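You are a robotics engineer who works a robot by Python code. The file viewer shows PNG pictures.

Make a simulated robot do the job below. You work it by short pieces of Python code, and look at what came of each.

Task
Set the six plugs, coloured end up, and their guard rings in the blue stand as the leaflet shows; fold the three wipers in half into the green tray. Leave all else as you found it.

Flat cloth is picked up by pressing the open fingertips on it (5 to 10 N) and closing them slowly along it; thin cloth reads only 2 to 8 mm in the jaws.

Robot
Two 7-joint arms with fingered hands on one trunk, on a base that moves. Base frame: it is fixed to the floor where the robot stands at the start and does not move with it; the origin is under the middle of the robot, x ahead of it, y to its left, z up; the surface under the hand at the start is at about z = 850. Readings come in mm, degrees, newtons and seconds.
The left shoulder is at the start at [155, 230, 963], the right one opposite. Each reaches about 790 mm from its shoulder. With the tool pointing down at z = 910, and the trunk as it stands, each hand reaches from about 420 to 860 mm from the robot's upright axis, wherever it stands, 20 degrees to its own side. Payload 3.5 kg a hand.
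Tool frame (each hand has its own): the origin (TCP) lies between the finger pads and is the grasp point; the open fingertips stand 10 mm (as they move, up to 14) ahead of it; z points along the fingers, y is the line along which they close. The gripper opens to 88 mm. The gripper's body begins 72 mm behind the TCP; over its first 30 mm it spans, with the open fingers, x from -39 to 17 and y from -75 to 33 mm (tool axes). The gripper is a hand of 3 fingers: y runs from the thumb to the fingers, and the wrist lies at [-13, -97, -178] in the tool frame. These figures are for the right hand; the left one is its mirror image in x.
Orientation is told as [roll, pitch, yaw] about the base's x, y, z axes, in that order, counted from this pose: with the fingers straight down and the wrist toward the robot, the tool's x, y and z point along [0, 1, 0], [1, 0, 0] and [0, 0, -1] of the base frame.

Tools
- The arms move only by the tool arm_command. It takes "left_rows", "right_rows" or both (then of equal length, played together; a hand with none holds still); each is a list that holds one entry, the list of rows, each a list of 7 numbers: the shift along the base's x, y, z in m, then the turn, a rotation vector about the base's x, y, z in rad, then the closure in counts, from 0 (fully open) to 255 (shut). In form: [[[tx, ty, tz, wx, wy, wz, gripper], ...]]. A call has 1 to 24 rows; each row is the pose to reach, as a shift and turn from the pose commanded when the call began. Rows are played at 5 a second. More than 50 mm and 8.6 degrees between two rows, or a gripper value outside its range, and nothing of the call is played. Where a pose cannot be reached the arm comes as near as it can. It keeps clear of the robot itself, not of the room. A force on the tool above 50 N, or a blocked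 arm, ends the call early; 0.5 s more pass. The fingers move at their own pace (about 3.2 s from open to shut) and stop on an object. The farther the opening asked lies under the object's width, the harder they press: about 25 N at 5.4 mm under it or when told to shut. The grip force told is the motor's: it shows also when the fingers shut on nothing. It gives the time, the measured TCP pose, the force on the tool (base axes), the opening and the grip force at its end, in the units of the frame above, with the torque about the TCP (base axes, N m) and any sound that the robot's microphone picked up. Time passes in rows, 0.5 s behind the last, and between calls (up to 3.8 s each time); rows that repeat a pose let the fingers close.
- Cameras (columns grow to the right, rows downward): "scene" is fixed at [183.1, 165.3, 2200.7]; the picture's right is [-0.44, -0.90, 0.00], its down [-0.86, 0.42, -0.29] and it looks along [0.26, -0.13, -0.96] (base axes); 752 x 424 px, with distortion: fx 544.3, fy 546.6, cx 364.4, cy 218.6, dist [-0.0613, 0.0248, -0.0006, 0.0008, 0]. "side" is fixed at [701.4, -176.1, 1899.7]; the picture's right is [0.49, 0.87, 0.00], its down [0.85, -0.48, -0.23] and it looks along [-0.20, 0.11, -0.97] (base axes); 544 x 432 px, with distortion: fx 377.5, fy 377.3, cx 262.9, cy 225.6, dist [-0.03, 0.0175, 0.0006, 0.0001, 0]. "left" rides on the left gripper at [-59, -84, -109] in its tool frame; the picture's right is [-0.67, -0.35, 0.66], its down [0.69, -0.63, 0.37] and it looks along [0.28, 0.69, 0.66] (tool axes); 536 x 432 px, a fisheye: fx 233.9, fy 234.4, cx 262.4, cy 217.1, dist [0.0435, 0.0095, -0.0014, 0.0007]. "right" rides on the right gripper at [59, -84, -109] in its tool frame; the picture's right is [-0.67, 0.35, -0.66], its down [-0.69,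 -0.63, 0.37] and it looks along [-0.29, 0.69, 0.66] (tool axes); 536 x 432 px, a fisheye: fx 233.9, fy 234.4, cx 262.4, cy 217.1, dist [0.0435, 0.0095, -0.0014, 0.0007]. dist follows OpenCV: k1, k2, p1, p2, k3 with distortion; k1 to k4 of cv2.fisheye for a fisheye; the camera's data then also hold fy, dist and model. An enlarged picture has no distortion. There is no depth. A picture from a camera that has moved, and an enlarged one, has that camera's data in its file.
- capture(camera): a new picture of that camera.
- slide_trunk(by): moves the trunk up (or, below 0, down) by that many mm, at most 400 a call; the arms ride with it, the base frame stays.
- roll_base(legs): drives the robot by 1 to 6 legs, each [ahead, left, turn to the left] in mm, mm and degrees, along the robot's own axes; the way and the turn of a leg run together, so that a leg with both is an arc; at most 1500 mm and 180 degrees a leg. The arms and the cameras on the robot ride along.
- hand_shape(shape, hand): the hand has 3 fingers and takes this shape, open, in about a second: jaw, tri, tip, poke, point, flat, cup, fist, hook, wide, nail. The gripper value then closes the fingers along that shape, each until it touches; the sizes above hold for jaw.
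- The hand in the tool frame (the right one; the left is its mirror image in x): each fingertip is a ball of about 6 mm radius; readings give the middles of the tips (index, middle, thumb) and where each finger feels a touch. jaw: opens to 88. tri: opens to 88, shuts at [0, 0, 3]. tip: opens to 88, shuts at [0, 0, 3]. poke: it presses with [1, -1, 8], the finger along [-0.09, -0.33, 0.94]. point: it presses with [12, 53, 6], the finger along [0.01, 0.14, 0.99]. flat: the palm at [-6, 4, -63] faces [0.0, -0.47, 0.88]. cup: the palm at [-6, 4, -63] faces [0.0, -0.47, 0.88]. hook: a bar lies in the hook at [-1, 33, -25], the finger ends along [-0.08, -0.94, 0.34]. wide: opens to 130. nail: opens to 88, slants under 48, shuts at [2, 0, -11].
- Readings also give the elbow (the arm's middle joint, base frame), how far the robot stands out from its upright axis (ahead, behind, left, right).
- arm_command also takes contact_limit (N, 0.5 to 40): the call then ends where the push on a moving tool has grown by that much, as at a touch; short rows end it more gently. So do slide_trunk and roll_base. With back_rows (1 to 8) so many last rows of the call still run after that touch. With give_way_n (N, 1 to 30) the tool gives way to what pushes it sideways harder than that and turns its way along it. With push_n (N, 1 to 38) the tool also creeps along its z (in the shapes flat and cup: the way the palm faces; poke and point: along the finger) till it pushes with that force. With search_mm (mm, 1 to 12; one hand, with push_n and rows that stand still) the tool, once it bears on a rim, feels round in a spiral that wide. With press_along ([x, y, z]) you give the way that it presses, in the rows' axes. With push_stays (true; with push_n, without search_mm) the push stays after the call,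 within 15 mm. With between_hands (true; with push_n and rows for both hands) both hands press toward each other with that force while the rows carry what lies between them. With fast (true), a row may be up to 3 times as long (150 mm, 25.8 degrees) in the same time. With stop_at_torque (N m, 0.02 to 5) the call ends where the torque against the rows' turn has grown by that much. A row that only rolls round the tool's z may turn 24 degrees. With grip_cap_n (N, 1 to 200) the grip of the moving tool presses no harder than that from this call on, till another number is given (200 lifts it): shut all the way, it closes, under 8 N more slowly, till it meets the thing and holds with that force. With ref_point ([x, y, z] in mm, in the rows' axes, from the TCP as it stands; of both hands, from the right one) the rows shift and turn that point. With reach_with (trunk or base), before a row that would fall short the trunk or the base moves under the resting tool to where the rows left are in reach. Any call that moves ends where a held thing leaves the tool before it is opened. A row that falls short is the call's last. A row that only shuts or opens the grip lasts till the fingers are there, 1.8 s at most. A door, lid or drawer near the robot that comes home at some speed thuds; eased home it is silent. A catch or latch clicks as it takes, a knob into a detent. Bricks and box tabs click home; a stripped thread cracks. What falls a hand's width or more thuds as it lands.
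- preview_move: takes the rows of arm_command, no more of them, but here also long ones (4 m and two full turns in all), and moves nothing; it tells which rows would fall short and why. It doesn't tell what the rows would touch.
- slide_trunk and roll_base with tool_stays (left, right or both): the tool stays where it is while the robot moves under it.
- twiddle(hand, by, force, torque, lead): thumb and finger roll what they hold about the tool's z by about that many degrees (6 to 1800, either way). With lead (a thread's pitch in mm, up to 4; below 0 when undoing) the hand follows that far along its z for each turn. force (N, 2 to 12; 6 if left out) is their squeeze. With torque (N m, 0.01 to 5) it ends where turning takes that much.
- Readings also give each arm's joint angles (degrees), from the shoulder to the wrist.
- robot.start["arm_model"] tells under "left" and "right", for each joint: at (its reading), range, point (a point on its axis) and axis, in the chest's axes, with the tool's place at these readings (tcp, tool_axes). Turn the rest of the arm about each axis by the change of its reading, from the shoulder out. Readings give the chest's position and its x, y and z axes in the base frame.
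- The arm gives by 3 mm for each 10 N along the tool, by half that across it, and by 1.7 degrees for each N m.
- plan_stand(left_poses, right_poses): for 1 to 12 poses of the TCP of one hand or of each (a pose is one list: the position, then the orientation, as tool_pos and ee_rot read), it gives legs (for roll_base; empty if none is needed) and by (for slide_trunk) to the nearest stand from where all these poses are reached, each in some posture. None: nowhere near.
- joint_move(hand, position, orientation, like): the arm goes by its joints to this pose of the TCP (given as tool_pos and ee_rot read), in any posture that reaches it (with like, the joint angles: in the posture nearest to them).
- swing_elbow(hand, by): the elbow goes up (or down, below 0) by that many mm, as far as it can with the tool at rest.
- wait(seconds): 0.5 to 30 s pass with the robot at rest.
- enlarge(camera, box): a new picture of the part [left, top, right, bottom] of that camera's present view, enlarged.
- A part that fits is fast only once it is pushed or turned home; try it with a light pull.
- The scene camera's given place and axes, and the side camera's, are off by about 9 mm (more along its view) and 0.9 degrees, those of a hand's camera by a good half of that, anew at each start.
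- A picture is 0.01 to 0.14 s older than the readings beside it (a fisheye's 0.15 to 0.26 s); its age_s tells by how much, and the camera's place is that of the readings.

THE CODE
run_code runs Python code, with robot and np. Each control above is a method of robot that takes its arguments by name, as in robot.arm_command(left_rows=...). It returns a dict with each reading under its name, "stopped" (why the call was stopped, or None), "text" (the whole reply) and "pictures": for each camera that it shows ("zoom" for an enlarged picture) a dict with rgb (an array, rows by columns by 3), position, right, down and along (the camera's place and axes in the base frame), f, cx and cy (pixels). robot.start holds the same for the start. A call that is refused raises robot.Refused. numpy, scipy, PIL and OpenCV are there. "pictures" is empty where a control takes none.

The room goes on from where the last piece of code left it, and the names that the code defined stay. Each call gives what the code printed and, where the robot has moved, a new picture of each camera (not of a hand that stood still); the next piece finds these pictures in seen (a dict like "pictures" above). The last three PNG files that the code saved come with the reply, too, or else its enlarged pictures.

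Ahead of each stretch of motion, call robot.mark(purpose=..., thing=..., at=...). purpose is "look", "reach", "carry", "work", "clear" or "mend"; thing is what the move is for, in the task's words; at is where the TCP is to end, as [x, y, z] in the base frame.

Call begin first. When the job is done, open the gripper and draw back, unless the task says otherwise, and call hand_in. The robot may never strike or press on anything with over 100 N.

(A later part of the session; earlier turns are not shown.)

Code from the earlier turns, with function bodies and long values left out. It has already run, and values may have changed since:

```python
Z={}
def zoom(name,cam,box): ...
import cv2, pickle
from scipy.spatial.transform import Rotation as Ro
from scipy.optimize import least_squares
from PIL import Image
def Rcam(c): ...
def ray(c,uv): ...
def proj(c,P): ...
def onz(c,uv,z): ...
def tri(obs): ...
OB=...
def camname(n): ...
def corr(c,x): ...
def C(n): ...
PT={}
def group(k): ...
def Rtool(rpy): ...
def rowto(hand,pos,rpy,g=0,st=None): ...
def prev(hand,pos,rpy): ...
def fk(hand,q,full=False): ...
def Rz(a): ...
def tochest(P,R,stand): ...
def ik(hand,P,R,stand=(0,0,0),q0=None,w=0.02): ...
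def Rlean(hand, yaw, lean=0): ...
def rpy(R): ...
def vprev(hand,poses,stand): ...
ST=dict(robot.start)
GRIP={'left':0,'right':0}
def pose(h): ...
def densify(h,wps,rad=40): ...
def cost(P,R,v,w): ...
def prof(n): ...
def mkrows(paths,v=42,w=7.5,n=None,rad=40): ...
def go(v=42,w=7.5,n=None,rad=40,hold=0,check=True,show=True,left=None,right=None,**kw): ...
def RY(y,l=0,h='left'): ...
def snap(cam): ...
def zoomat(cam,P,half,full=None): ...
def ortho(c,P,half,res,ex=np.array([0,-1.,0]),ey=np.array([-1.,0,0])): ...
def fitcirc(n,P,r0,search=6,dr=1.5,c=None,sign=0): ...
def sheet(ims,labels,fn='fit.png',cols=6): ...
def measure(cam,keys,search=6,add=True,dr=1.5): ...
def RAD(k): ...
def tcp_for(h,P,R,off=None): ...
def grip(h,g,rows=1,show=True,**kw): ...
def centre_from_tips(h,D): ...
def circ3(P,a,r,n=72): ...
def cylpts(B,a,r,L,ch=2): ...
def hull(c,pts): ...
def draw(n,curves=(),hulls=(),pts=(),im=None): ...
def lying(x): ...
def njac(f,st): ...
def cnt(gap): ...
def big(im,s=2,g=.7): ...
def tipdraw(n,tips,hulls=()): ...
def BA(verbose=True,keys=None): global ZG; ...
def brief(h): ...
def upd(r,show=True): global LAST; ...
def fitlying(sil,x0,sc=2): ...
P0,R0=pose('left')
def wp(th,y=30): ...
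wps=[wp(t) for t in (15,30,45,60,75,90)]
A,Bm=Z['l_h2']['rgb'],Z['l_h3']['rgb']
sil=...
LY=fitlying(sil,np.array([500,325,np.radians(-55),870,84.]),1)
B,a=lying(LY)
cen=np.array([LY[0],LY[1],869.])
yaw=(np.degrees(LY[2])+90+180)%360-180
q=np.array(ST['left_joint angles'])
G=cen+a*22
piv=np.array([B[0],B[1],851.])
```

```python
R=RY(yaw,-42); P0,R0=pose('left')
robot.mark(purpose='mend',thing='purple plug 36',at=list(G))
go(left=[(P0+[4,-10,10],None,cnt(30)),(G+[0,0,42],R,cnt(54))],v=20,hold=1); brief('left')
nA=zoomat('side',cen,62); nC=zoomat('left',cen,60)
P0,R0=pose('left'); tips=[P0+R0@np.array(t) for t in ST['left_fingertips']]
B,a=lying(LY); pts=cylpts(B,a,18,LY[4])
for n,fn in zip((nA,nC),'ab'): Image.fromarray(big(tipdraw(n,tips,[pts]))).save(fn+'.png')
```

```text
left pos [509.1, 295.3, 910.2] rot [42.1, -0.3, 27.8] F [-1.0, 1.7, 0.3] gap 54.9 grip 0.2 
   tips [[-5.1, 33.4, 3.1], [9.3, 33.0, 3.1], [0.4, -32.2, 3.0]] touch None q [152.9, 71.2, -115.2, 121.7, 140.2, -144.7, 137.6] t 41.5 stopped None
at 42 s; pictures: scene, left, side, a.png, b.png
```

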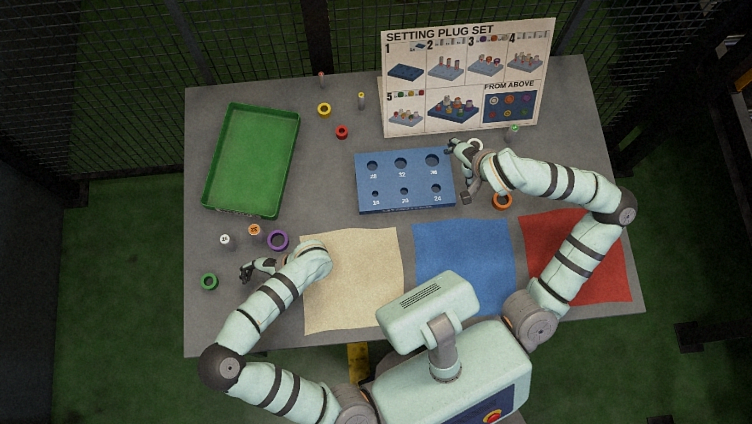

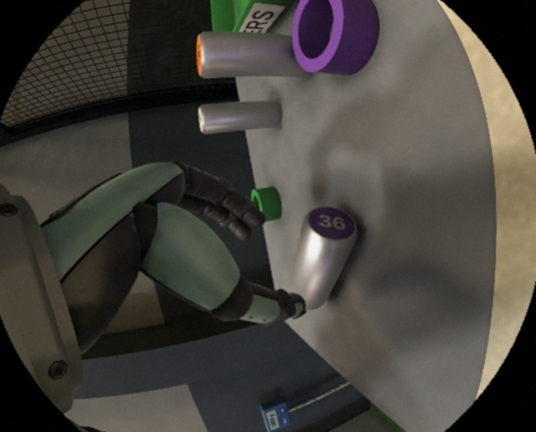

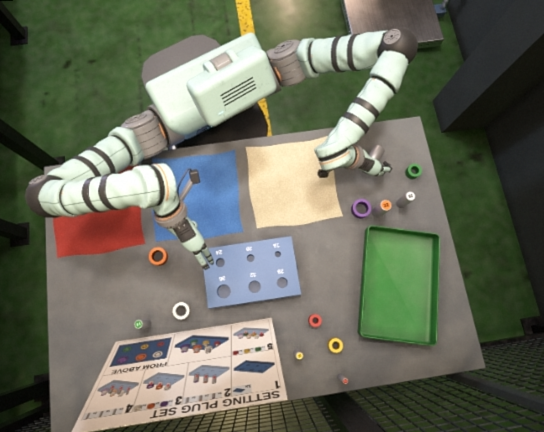

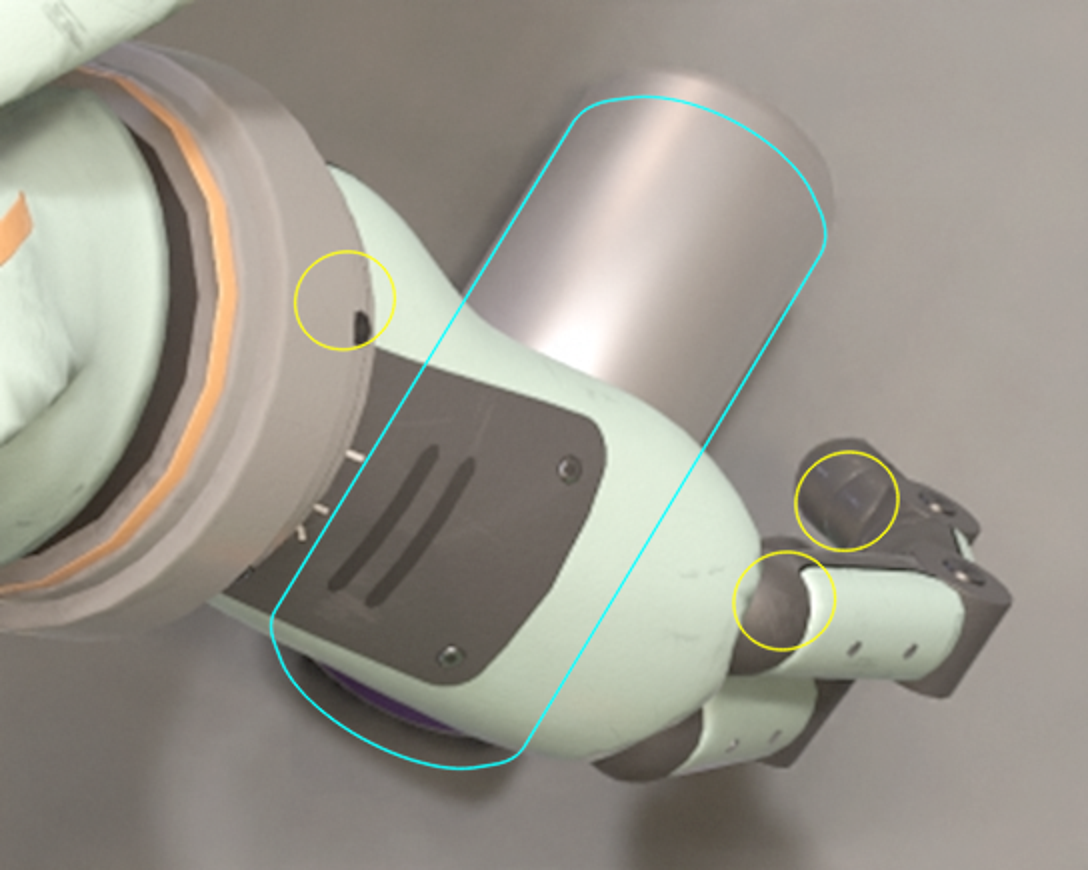

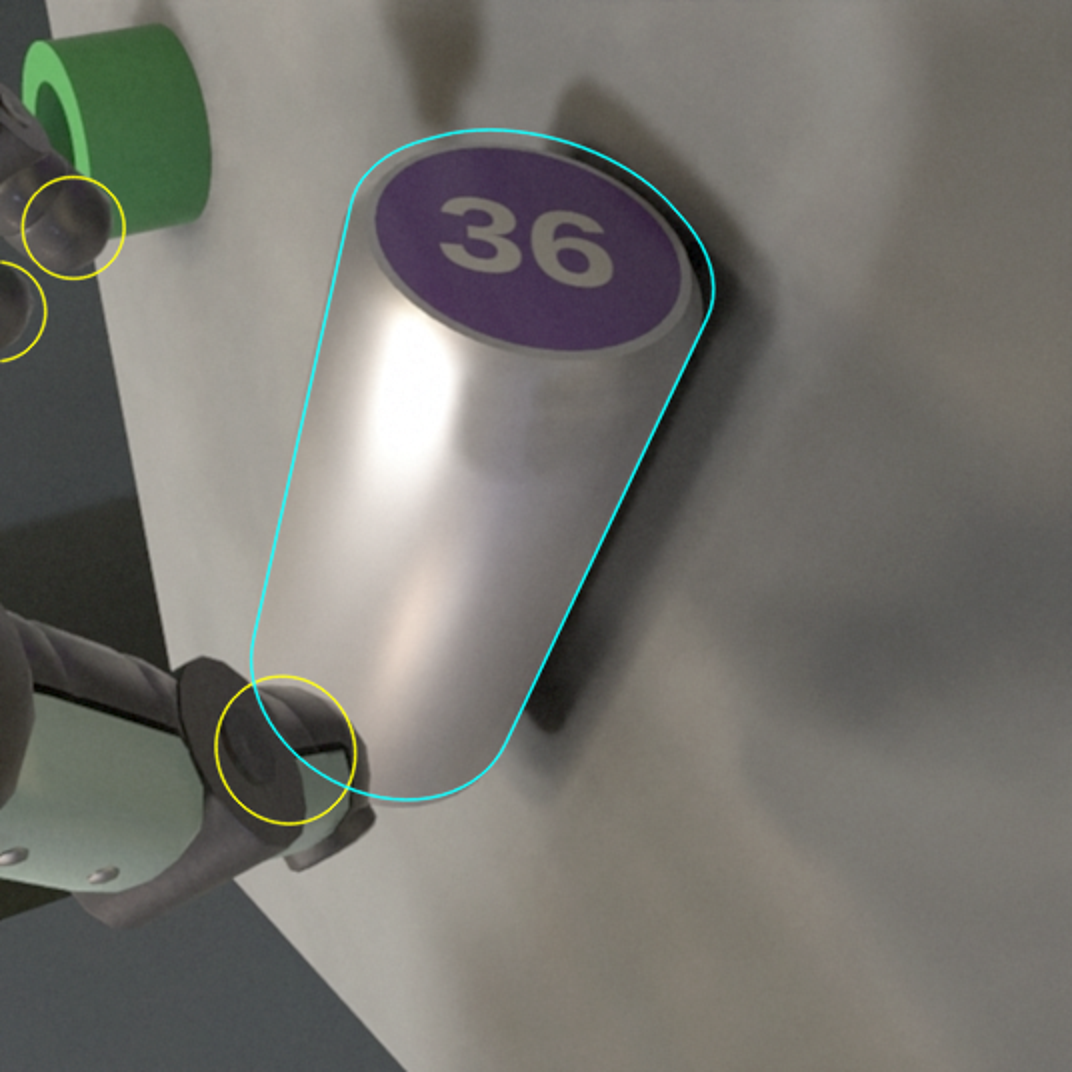

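```python
sil={nC:[(352,205),(385,160),(440,141),(510,141),(600,168),(670,222),(700,280),(705,320),(610,530),(505,745),(470,792),(405,808),(250,650),(300,420)],
     nA:[(470,290),(590,98),(630,73),(690,70),(770,98),(820,150),(835,205),(770,325),(700,440),(320,675),(400,722),(470,738)]}
LY=fitlying(sil,LY,2)
B,a=lying(LY); cen=np.array([LY[0],LY[1],869.]); yaw=(np.degrees(LY[2])+90+180)%360-180; print(B,a,yaw)
G=cen+a*24; R=RY(yaw,-42)
robot.mark(purpose='mend',thing='purple plug 36',at=list(G))
go(left=[(G+[0,0,20],R,cnt(50)),(G+[0,0,1],R,cnt(48))],v=14); brief('left')
P0,R0=pose('left'); tips=[P0+R0@np.array(t) for t in ST['left_fingertips']]; print(tips)
nC=zoomat('left',G-a*5,42)
pts=cylpts(B,a,18,LY[4]); cc=np.array([LY[0],LY[1],LY[3]])
c=C(nC); yv=R0[:,1]
im=draw(nC,hulls=[pts],curves=[circ3(t,t-c['position'],6) for t in tips]+[np.array([cc+a*22-yv*35,cc+a*22+yv*35])])
Image.fromarray(big(im)).save('a.png')
```

```text
[497.7  316.76  -1.08 868.53  85.55] -61.83761838491167 2.126833616485853
[477.51 354.48 868.53] [ 0.47 -0.88  0.  ] 28.16238161508832
left pos [509.5, 295.9, 870.8] rot [41.9, 0.1, 27.8] F [-0.8, 1.6, 0.2] gap 50.0 grip 0.0 
   tips [[-5.1, 30.5, 3.7], [9.5, 31.2, 3.9], [-0.6, -30.8, 3.1]] touch None q [146.0, 70.9, -113.5, 123.7, 135.3, -142.6, 140.4] t 42.6 stopped None
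[array([537.09, 308.95, 864.59]), array([532.59, 319.01, 874.19]), array([481.49, 282.97, 868.15])]
at 43 s; pictures: scene, left, side, a.png
```

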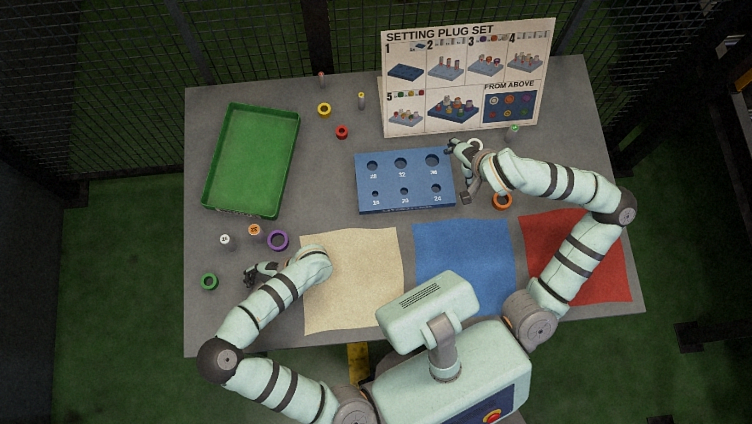

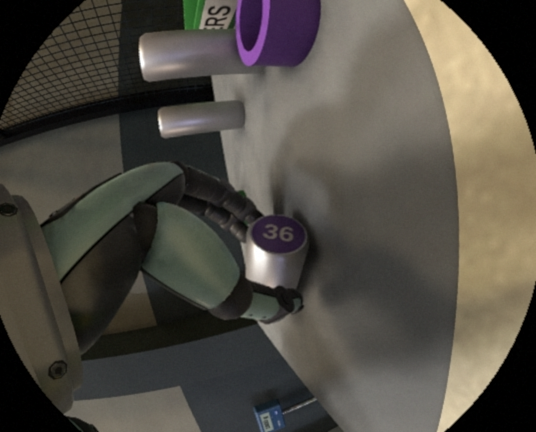

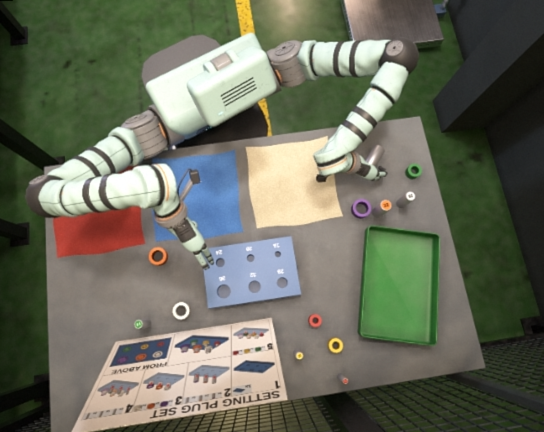

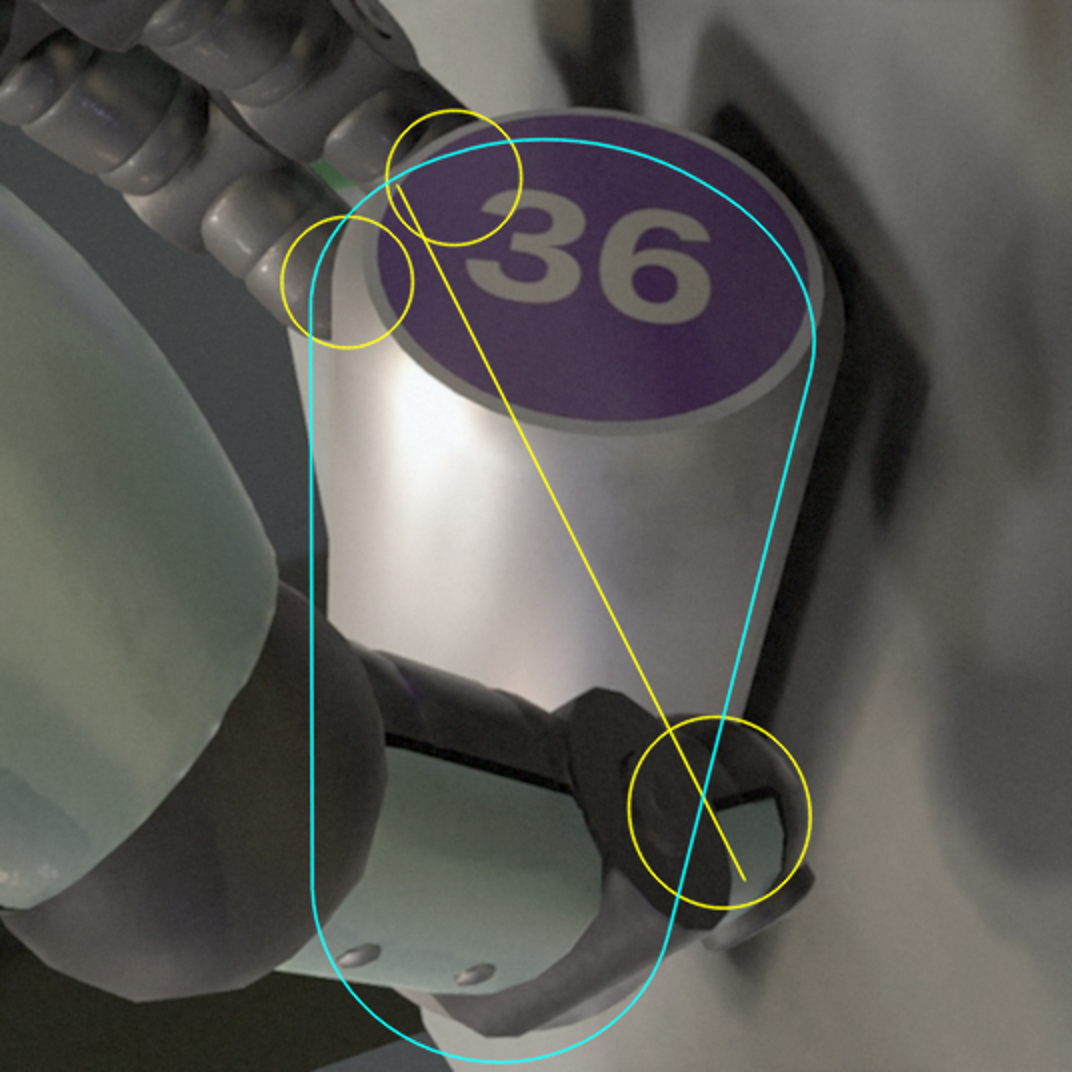

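```python
g1=int(cnt(34))
r=upd(robot.arm_command(left_rows=[[[0,0,-.0012,0,0,0,g1]]*3])); GRIP['left']=g1; brief('left')
P0,R0=pose('left'); tips=[P0+R0@np.array(t) for t in ST['left_fingertips']]; print(tips)
nC=zoomat('left',G-a*5,42); c=C(nC)
# label ellipse -> centre of the end face
im=c['rgb']; hsv=cv2.cvtColor(im,cv2.COLOR_RGB2HSV); m=((hsv[...,0]>120)&(hsv[...,0]<160)&(hsv[...,1]>70)&(hsv[...,2]>35)).astype(np.uint8)
m=cv2.morphologyEx(m,cv2.MORPH_OPEN,np.ones((5,5))); cs,_=cv2.findContours(m,cv2.RETR_EXTERNAL,cv2.CHAIN_APPROX_NONE); ct=max(cs,key=cv2.contourArea)[:,0]
def fitdisc(c,ct,P,nrm,r):
    D=np.array([ray(c,p) for p in ct[::4].astype(float)])
    def f(x):
        t=((x-c['position'])@nrm)/(D@nrm); return np.linalg.norm(c['position']+D*t[:,None]-x,axis=1)-r
    s=least_squares(f,P,loss='cauchy',f_scale=.2); return s.x,np.std(s.fun)
E,e=fitdisc(c,ct,cen+a*42,a,15.0); print('end face',E,e,'expected',cen+a*42)
pts=cylpts(E-a*84,a,18,84); yv=R0[:,1]; Q=E+a*((np.mean(tips,0)-E)@a)
im=draw(nC,hulls=[pts],curves=[circ3(t,t-c['position'],6) for t in tips]+[np.array([Q-yv*35,Q+yv*35])])
Image.fromarray(big(im,2,.6)).save('a.png')
```

```text
left pos [509.3, 295.5, 869.1] rot [41.8, 0.2, 27.8] F [-0.7, 0.7, 0.3] gap 34.2 grip 0.1 
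   tips [[-4.8, 22.8, 3.2], [9.4, 23.8, 2.2], [0.4, -24.2, 2.5]] touch None q [145.8, 70.8, -113.5, 123.8, 135.0, -142.3, 140.5] t 43.7 stopped None
[array([530.13, 304.85, 863.44]), array([526.42, 314.1 , 873.64]), array([486.97, 285.95, 867.59])]
end face [518.69 276.93 870.03] 3.737703921602652 expected [517.52 279.74 869.  ]
at 44 s; pictures: scene, left, side, a.png
```

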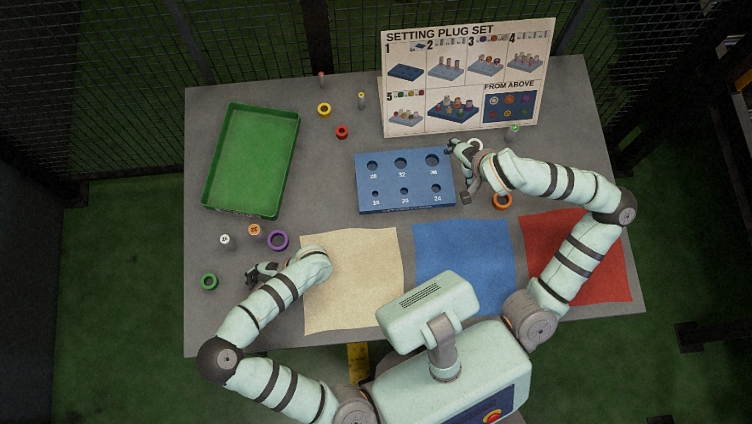

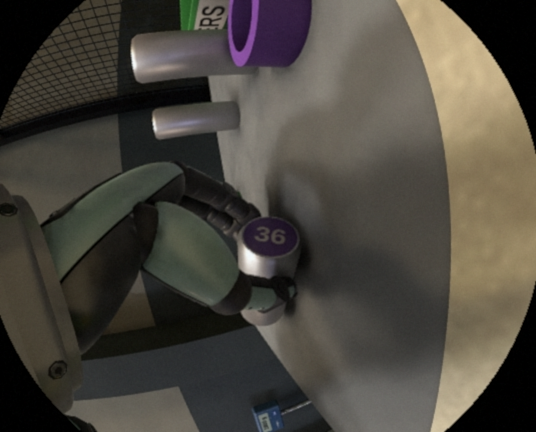

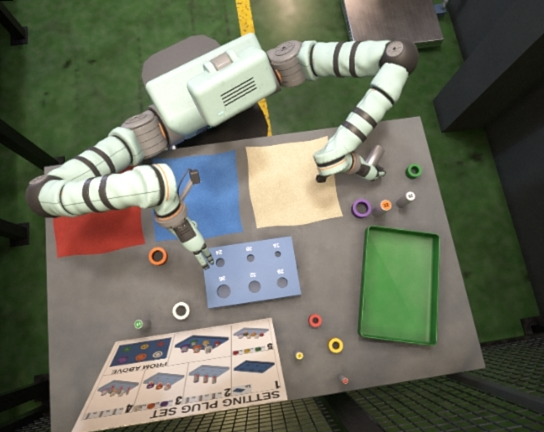

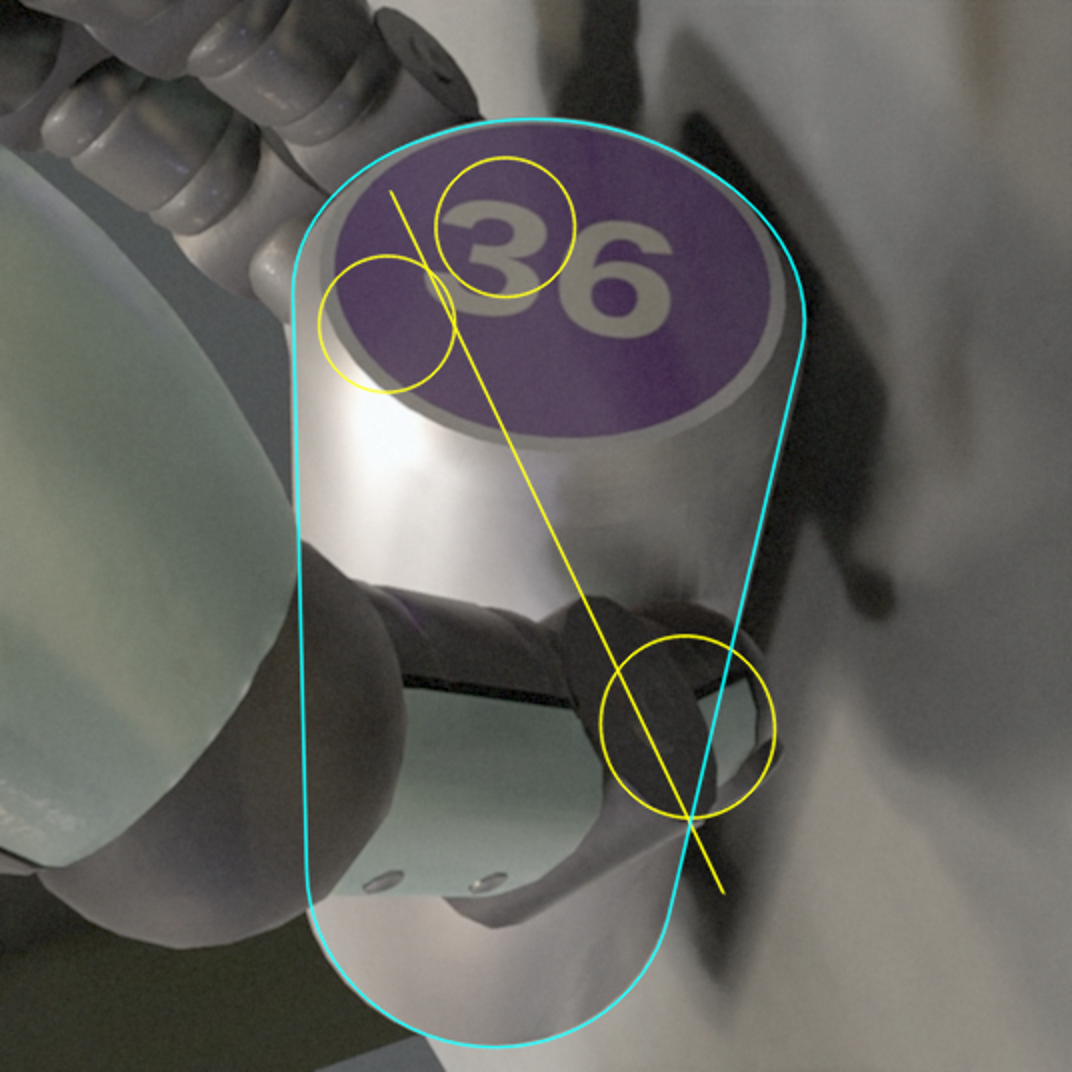

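```python
g2=int(cnt(19))
r=upd(robot.arm_command(left_rows=[[[0,0,.0007,0,0,0,g1],[0,0,.0007,0,0,0,g2],[0,0,.0007,0,0,0,g2]]])); GRIP['left']=g2; brief('left')
P1,R1=pose('left'); Bc=E-a*84; ax=np.cross(a,[0,0,1]); ZT=850.8
def pivpose(th,drag=0):
    Rr=lambda t:Ro.from_rotvec(ax*np.radians(t)).as_matrix()
    p1=Bc+2*a; p1[2]=ZT+.4
    P=p1+Rr(min(th,45))@(P1-p1)
    if th>45:
        p2=p1-a*2.83; P=p2+Rr(th-45)@(P-p2)
    return P+[0,0,-1.0*th/90]+drag*th/90*np.array([1,0,0]),Rr(th)@R1
for d in (0,15,30):
    print(d,robot.preview_move(**mkrows({'left':[pivpose(t,d) for t in range(5,91,5)]},w=5,rad=2))['text'][:200])
print(pivpose(90))
```

```text
left pos [509.4, 295.9, 869.3] rot [41.8, 0.2, 27.9] F [-0.8, 0.1, -0.1] gap 26.4 grip 24.7 
   tips [[-5.7, 20.9, 2.6], [8.7, 20.6, 2.8], [-0.1, -21.6, 2.4]] touch [[-4.8, 17.9, 2.6], [7.7, 17.9, 3.2], [0.1, -18.4, 2.3]] q [145.8, 70.8, -113.5, 123.7, 135.0, -142.4, 140.4] t 45.2 stopped None
0 every row is in reach
left fingertips at the last pose, as now bent (base frame): [[493.0, 371.0, 915.0], [488.0, 379.0, 905.0], [454.0, 355.0, 912.0]]
15 every row is in reach
left fingertips at the last pose, as now bent (base frame): [[508.0, 371.0, 915.0], [503.0, 379.0, 905.0], [469.0, 355.0, 912.0]]
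30 every row is in reach
left fingertips at the last pose, as now bent (base frame): [[523.0, 371.0, 915.0], [518.0, 379.0, 905.0], [484.0, 355.0, 912.0]]
(array([471.73, 366.27, 913.09]), array([[-0.31,  0.88,  0.35],
       [ 0.59,  0.47, -0.66],
       [-0.75,  0.  , -0.67]]))
at 45 s; pictures: scene, left, side
```

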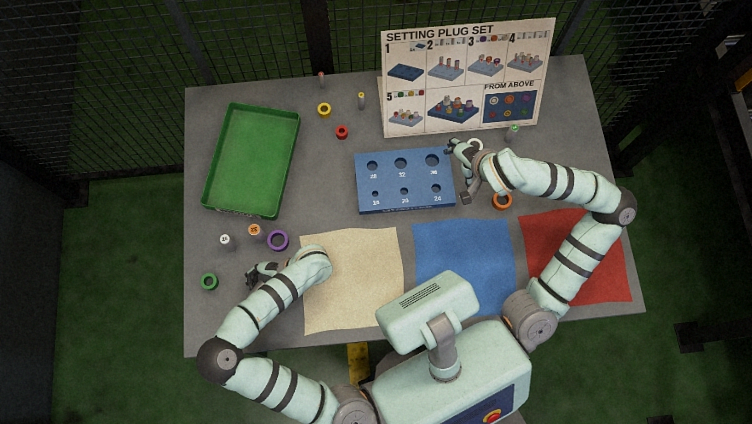

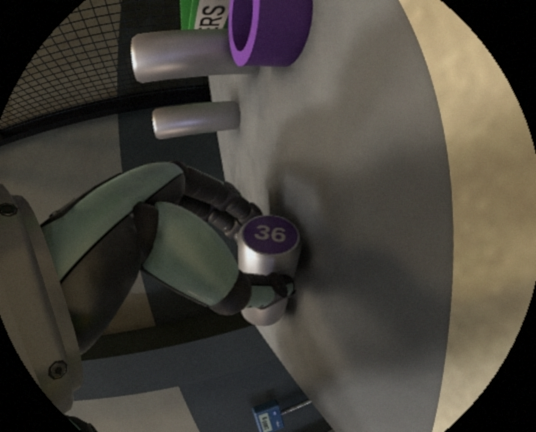

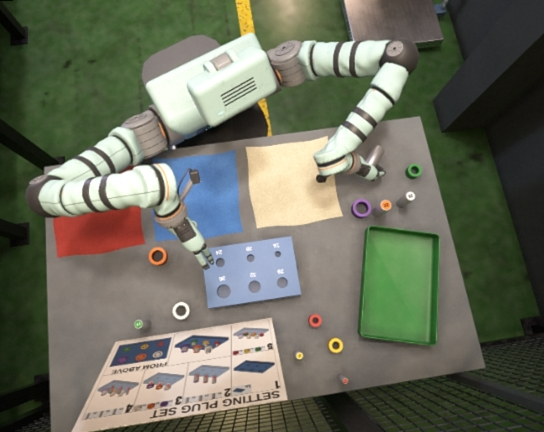

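```python
zoom('l_h1','left',[200,180,340,340])
robot.mark(purpose='mend',thing='purple plug 36',at=list(pivpose(90)[0]))
go(left=[pivpose(t) for t in range(5,46,5)],w=4.5,rad=2,hold=1); brief('left'); print(pivpose(45)[0])
def cmp(n1,n2,fn='a.png',s=1):
    A,Bm=Z[n1]['rgb'],Z[n2]['rgb']; Image.fromarray(big(np.hstack([A,Bm,np.dstack([A[...,1],Bm[...,1],Bm[...,1]])]),s,.7)).save(fn)
zoom('l_h2','left',[200,180,340,340]); cmp('l_h1','l_h2')
```

```text
left pos [494.7, 322.9, 907.0] rot [-3.1, -0.1, 27.8] F [-0.8, 0.3, -1.6] gap 25.7 grip 24.0 
   tips [[-3.6, 20.8, 3.2], [8.7, 20.6, 2.8], [-0.1, -21.6, 2.4]] touch [[-3.6, 17.5, 2.9], [9.4, 18.3, 2.4], [0.3, -18.9, 2.3]] q [139.0, 109.2, -90.9, 135.3, 113.7, -105.4, 116.3] t 47.9 stopped None
[494.94 322.91 906.55]
at 48 s; pictures: scene, left, side, a.png
```

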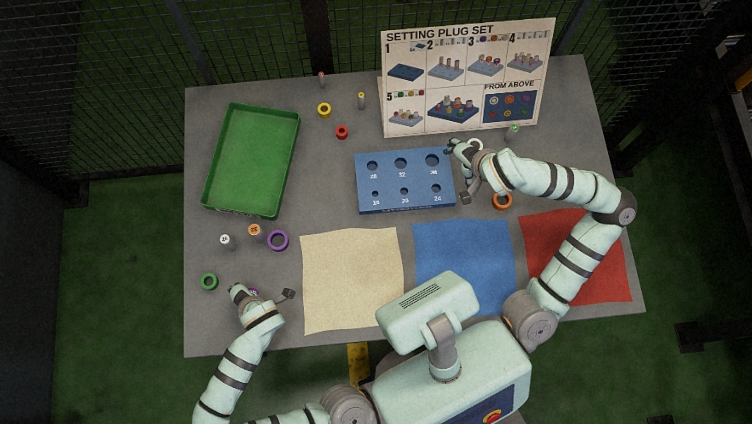

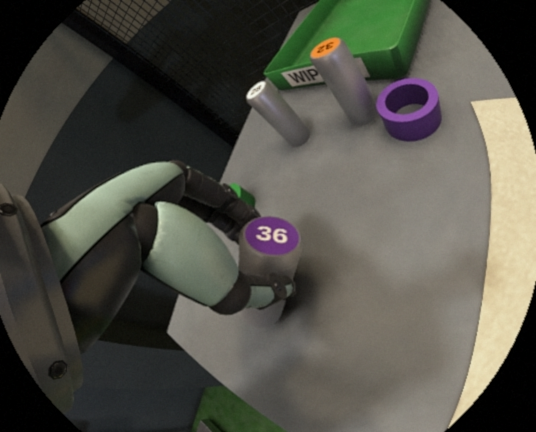

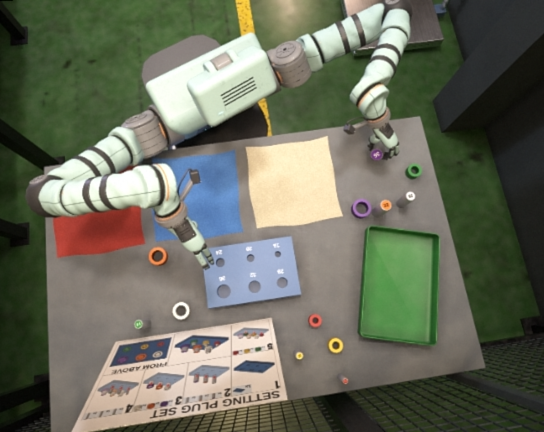

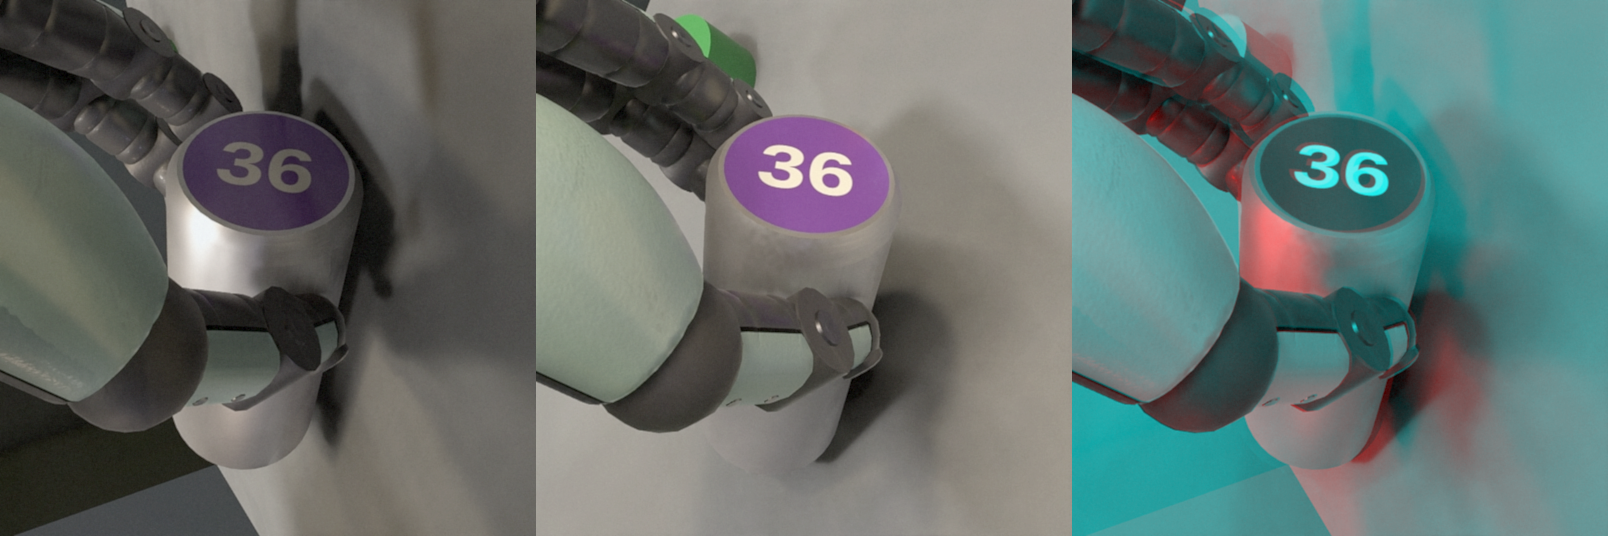

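```python
go(left=[pivpose(t) for t in range(50,91,5)],w=4.5,rad=2,hold=2); brief('left'); print(pivpose(90)[0])
zoom('l_h3','left',[200,180,340,340]); cmp('l_h2','l_h3')
```

```text
left pos [470.5, 368.5, 915.4] rot [-48.1, -0.4, 28.1] F [-1.9, 0.9, 8.1] gap 25.8 grip 24.9 
   tips [[-4.0, 20.1, 3.1], [8.7, 20.6, 2.8], [1.2, -20.8, 2.3]] touch [[-4.0, 17.9, 3.4], [9.4, 18.2, 3.1], [1.7, -18.0, 2.7]] q [143.8, 146.0, -104.6, 135.4, 110.1, -55.2, 80.3] t 50.8 stopped None
[471.73 366.27 913.09]
at 51 s; pictures: scene, left, side, a.png
```

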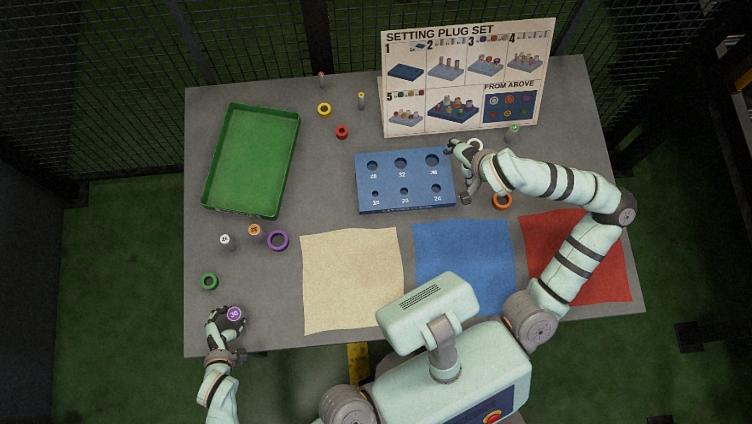

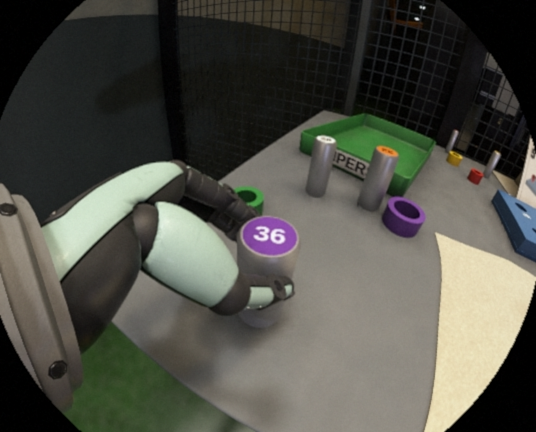

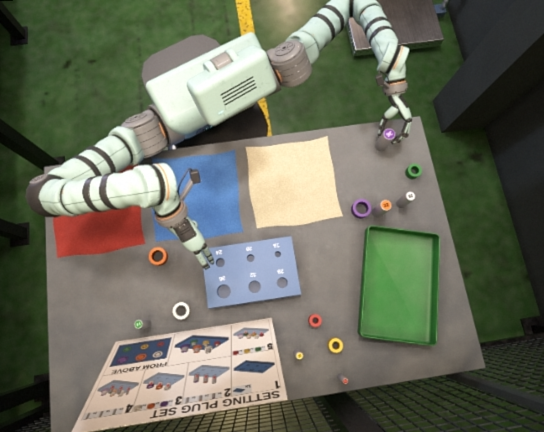

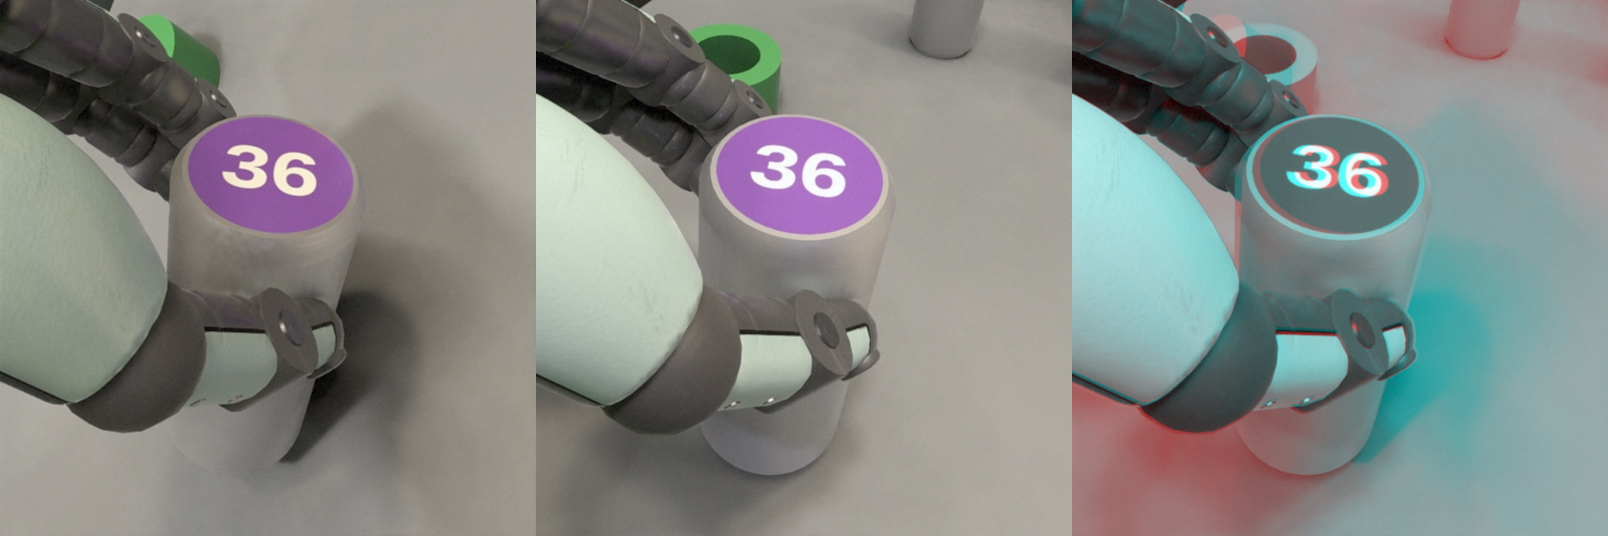

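```python
P0,R0=pose('left')
go(left=[(P0+[0,0,8],R0)],n=4,hold=3); brief('left'); print(LAST['left_mean force'])
zoom('l_h4','left',[200,180,340,340]); cmp('l_h3','l_h4')
def label_fit(cam,P,r,half=30,sil=None):
    n=zoomat(cam,P,half); out=[]
    for dz in (-3,0,3):
        f=fitcirc(n,onz(C(n),proj(C(n),P),P[2]+dz),r,5,1.0); out.append((f['r'],f['P'],f['rms']))
    rs=np.array([o[0] for o in out]); Ps=np.array([o[1] for o in out]); A=np.polyfit(rs,Ps,1)
    return A[0]*r+A[1],rs,[o[2] for o in out],n
P0,R0=pose('left'); print(label_fit('left',P0+[0,0,21],15.0))
```

```text
left pos [472.0, 366.9, 919.1] rot [-48.3, -0.2, 28.0] F [-1.5, -1.1, -5.6] gap 25.5 grip 23.7 
   tips [[-4.5, 19.8, 2.7], [9.9, 22.2, 2.7], [3.6, -20.5, 2.1]] touch [[-3.7, 16.9, 3.8], [8.9, 17.9, 3.8], [3.3, -17.3, 2.2]] q [143.7, 145.6, -103.5, 135.4, 110.9, -55.6, 80.9] t 52.3 stopped None
[-1.52, -1.13, -5.76]
(array([464.29, 367.97, 945.42]), array([15.78, 15.82, 15.29]), [np.float64(0.2847238291097793), np.float64(0.2291905527702611), np.float64(0.24925380299513952)], 'l_z53')
at 52 s; pictures: scene, left, side, a.png
```

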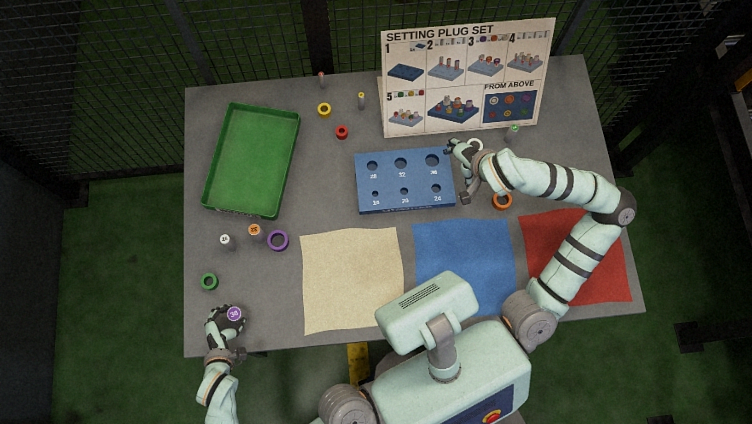

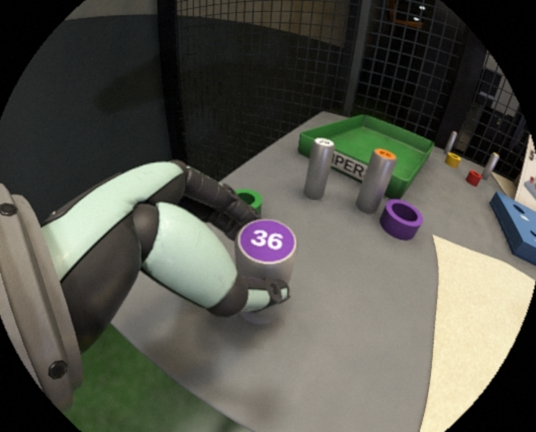

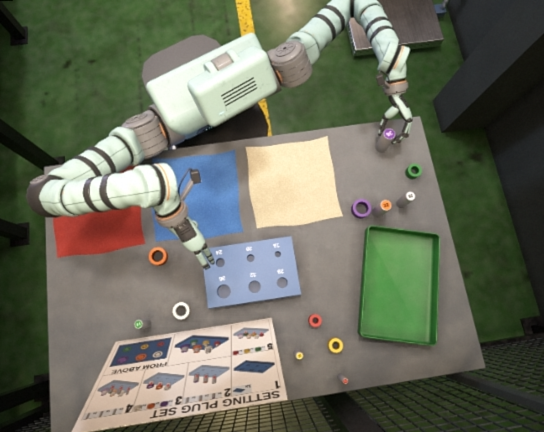

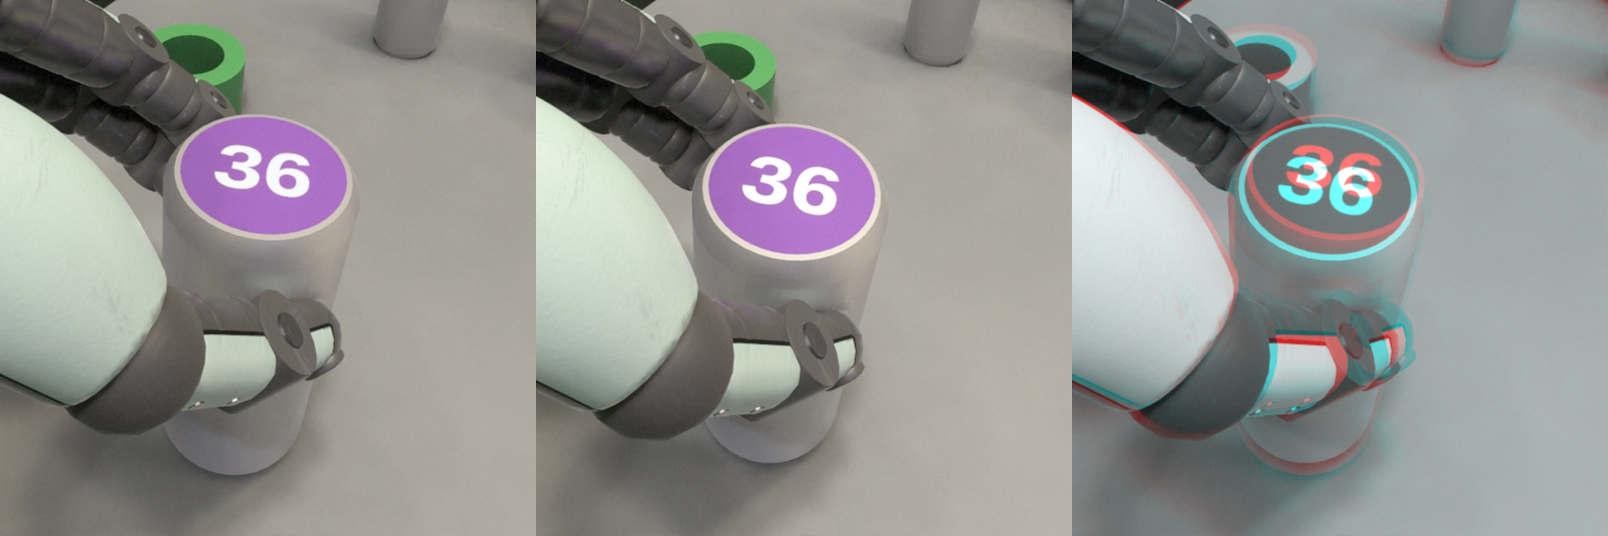

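```python
g0,g1,g2=GRIP['left'],int(cnt(32)),int(cnt(54))
robot.mark(purpose='mend',thing='purple plug 36',at=[472,367,915])
r=upd(robot.arm_command(left_rows=[[[0,0,-.003,0,0,0,g0],[0,0,-.006,0,0,0,g0],[0,0,-.0065,0,0,0,g0],[0,0,-.0065,0,0,0,g1],[0,0,-.0065,0,0,0,g1],[0,0,-.0065,0,0,0,g2],[0,0,-.0065,0,0,0,g2]]])); GRIP['left']=g2; brief('left')
P0,R0=pose('left')
OB['p36old']=OB.pop('p36'); PT['p36old']=PT['p36']; PT['p36']=np.array([P0[0],P0[1],937.]); OB['p36']=[]
ims=[];lb=[]
for cam,keys in (('scene',['p36']),('side',['p36']),('left',['p36','p28','p32','r36'])):
    o,i,l=measure(cam,keys,search=5,dr=.5); ims+=i; lb+=l
sheet(ims,lb)
```

```text
left pos [471.4, 366.6, 914.7] rot [-48.2, -0.2, 28.0] F [-2.2, -0.7, 0.6] gap 54.2 grip 0.1 
   tips [[-5.1, 34.2, 2.2], [8.8, 34.4, 3.2], [0.0, -34.3, 1.9]] touch None q [143.3, 145.8, -104.4, 135.6, 110.1, -54.6, 80.4] t 54.6 stopped None
p36 sc_z55 d [ 2.47 -0.43] r 14.99 ok 1.00 rms 0.03
p36 sd_z57 d [2.15 0.56] r 14.96 ok 1.00 rms 0.03
p36 l_z59 d [3.63 0.8 ] r 15.33 ok 0.88 rms 0.03
p28 l_z60 d [0.22 1.55] r 11.12 ok 1.00 rms 0.08
p32 l_z61 d [-0.13  1.43] r 13.07 ok 1.00 rms 0.08
r36 l_z62 d [-2.73  2.82] r 25.66 ok 1.00 rms 0.09
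at 55 s; pictures: scene, left, side, fit.png
```

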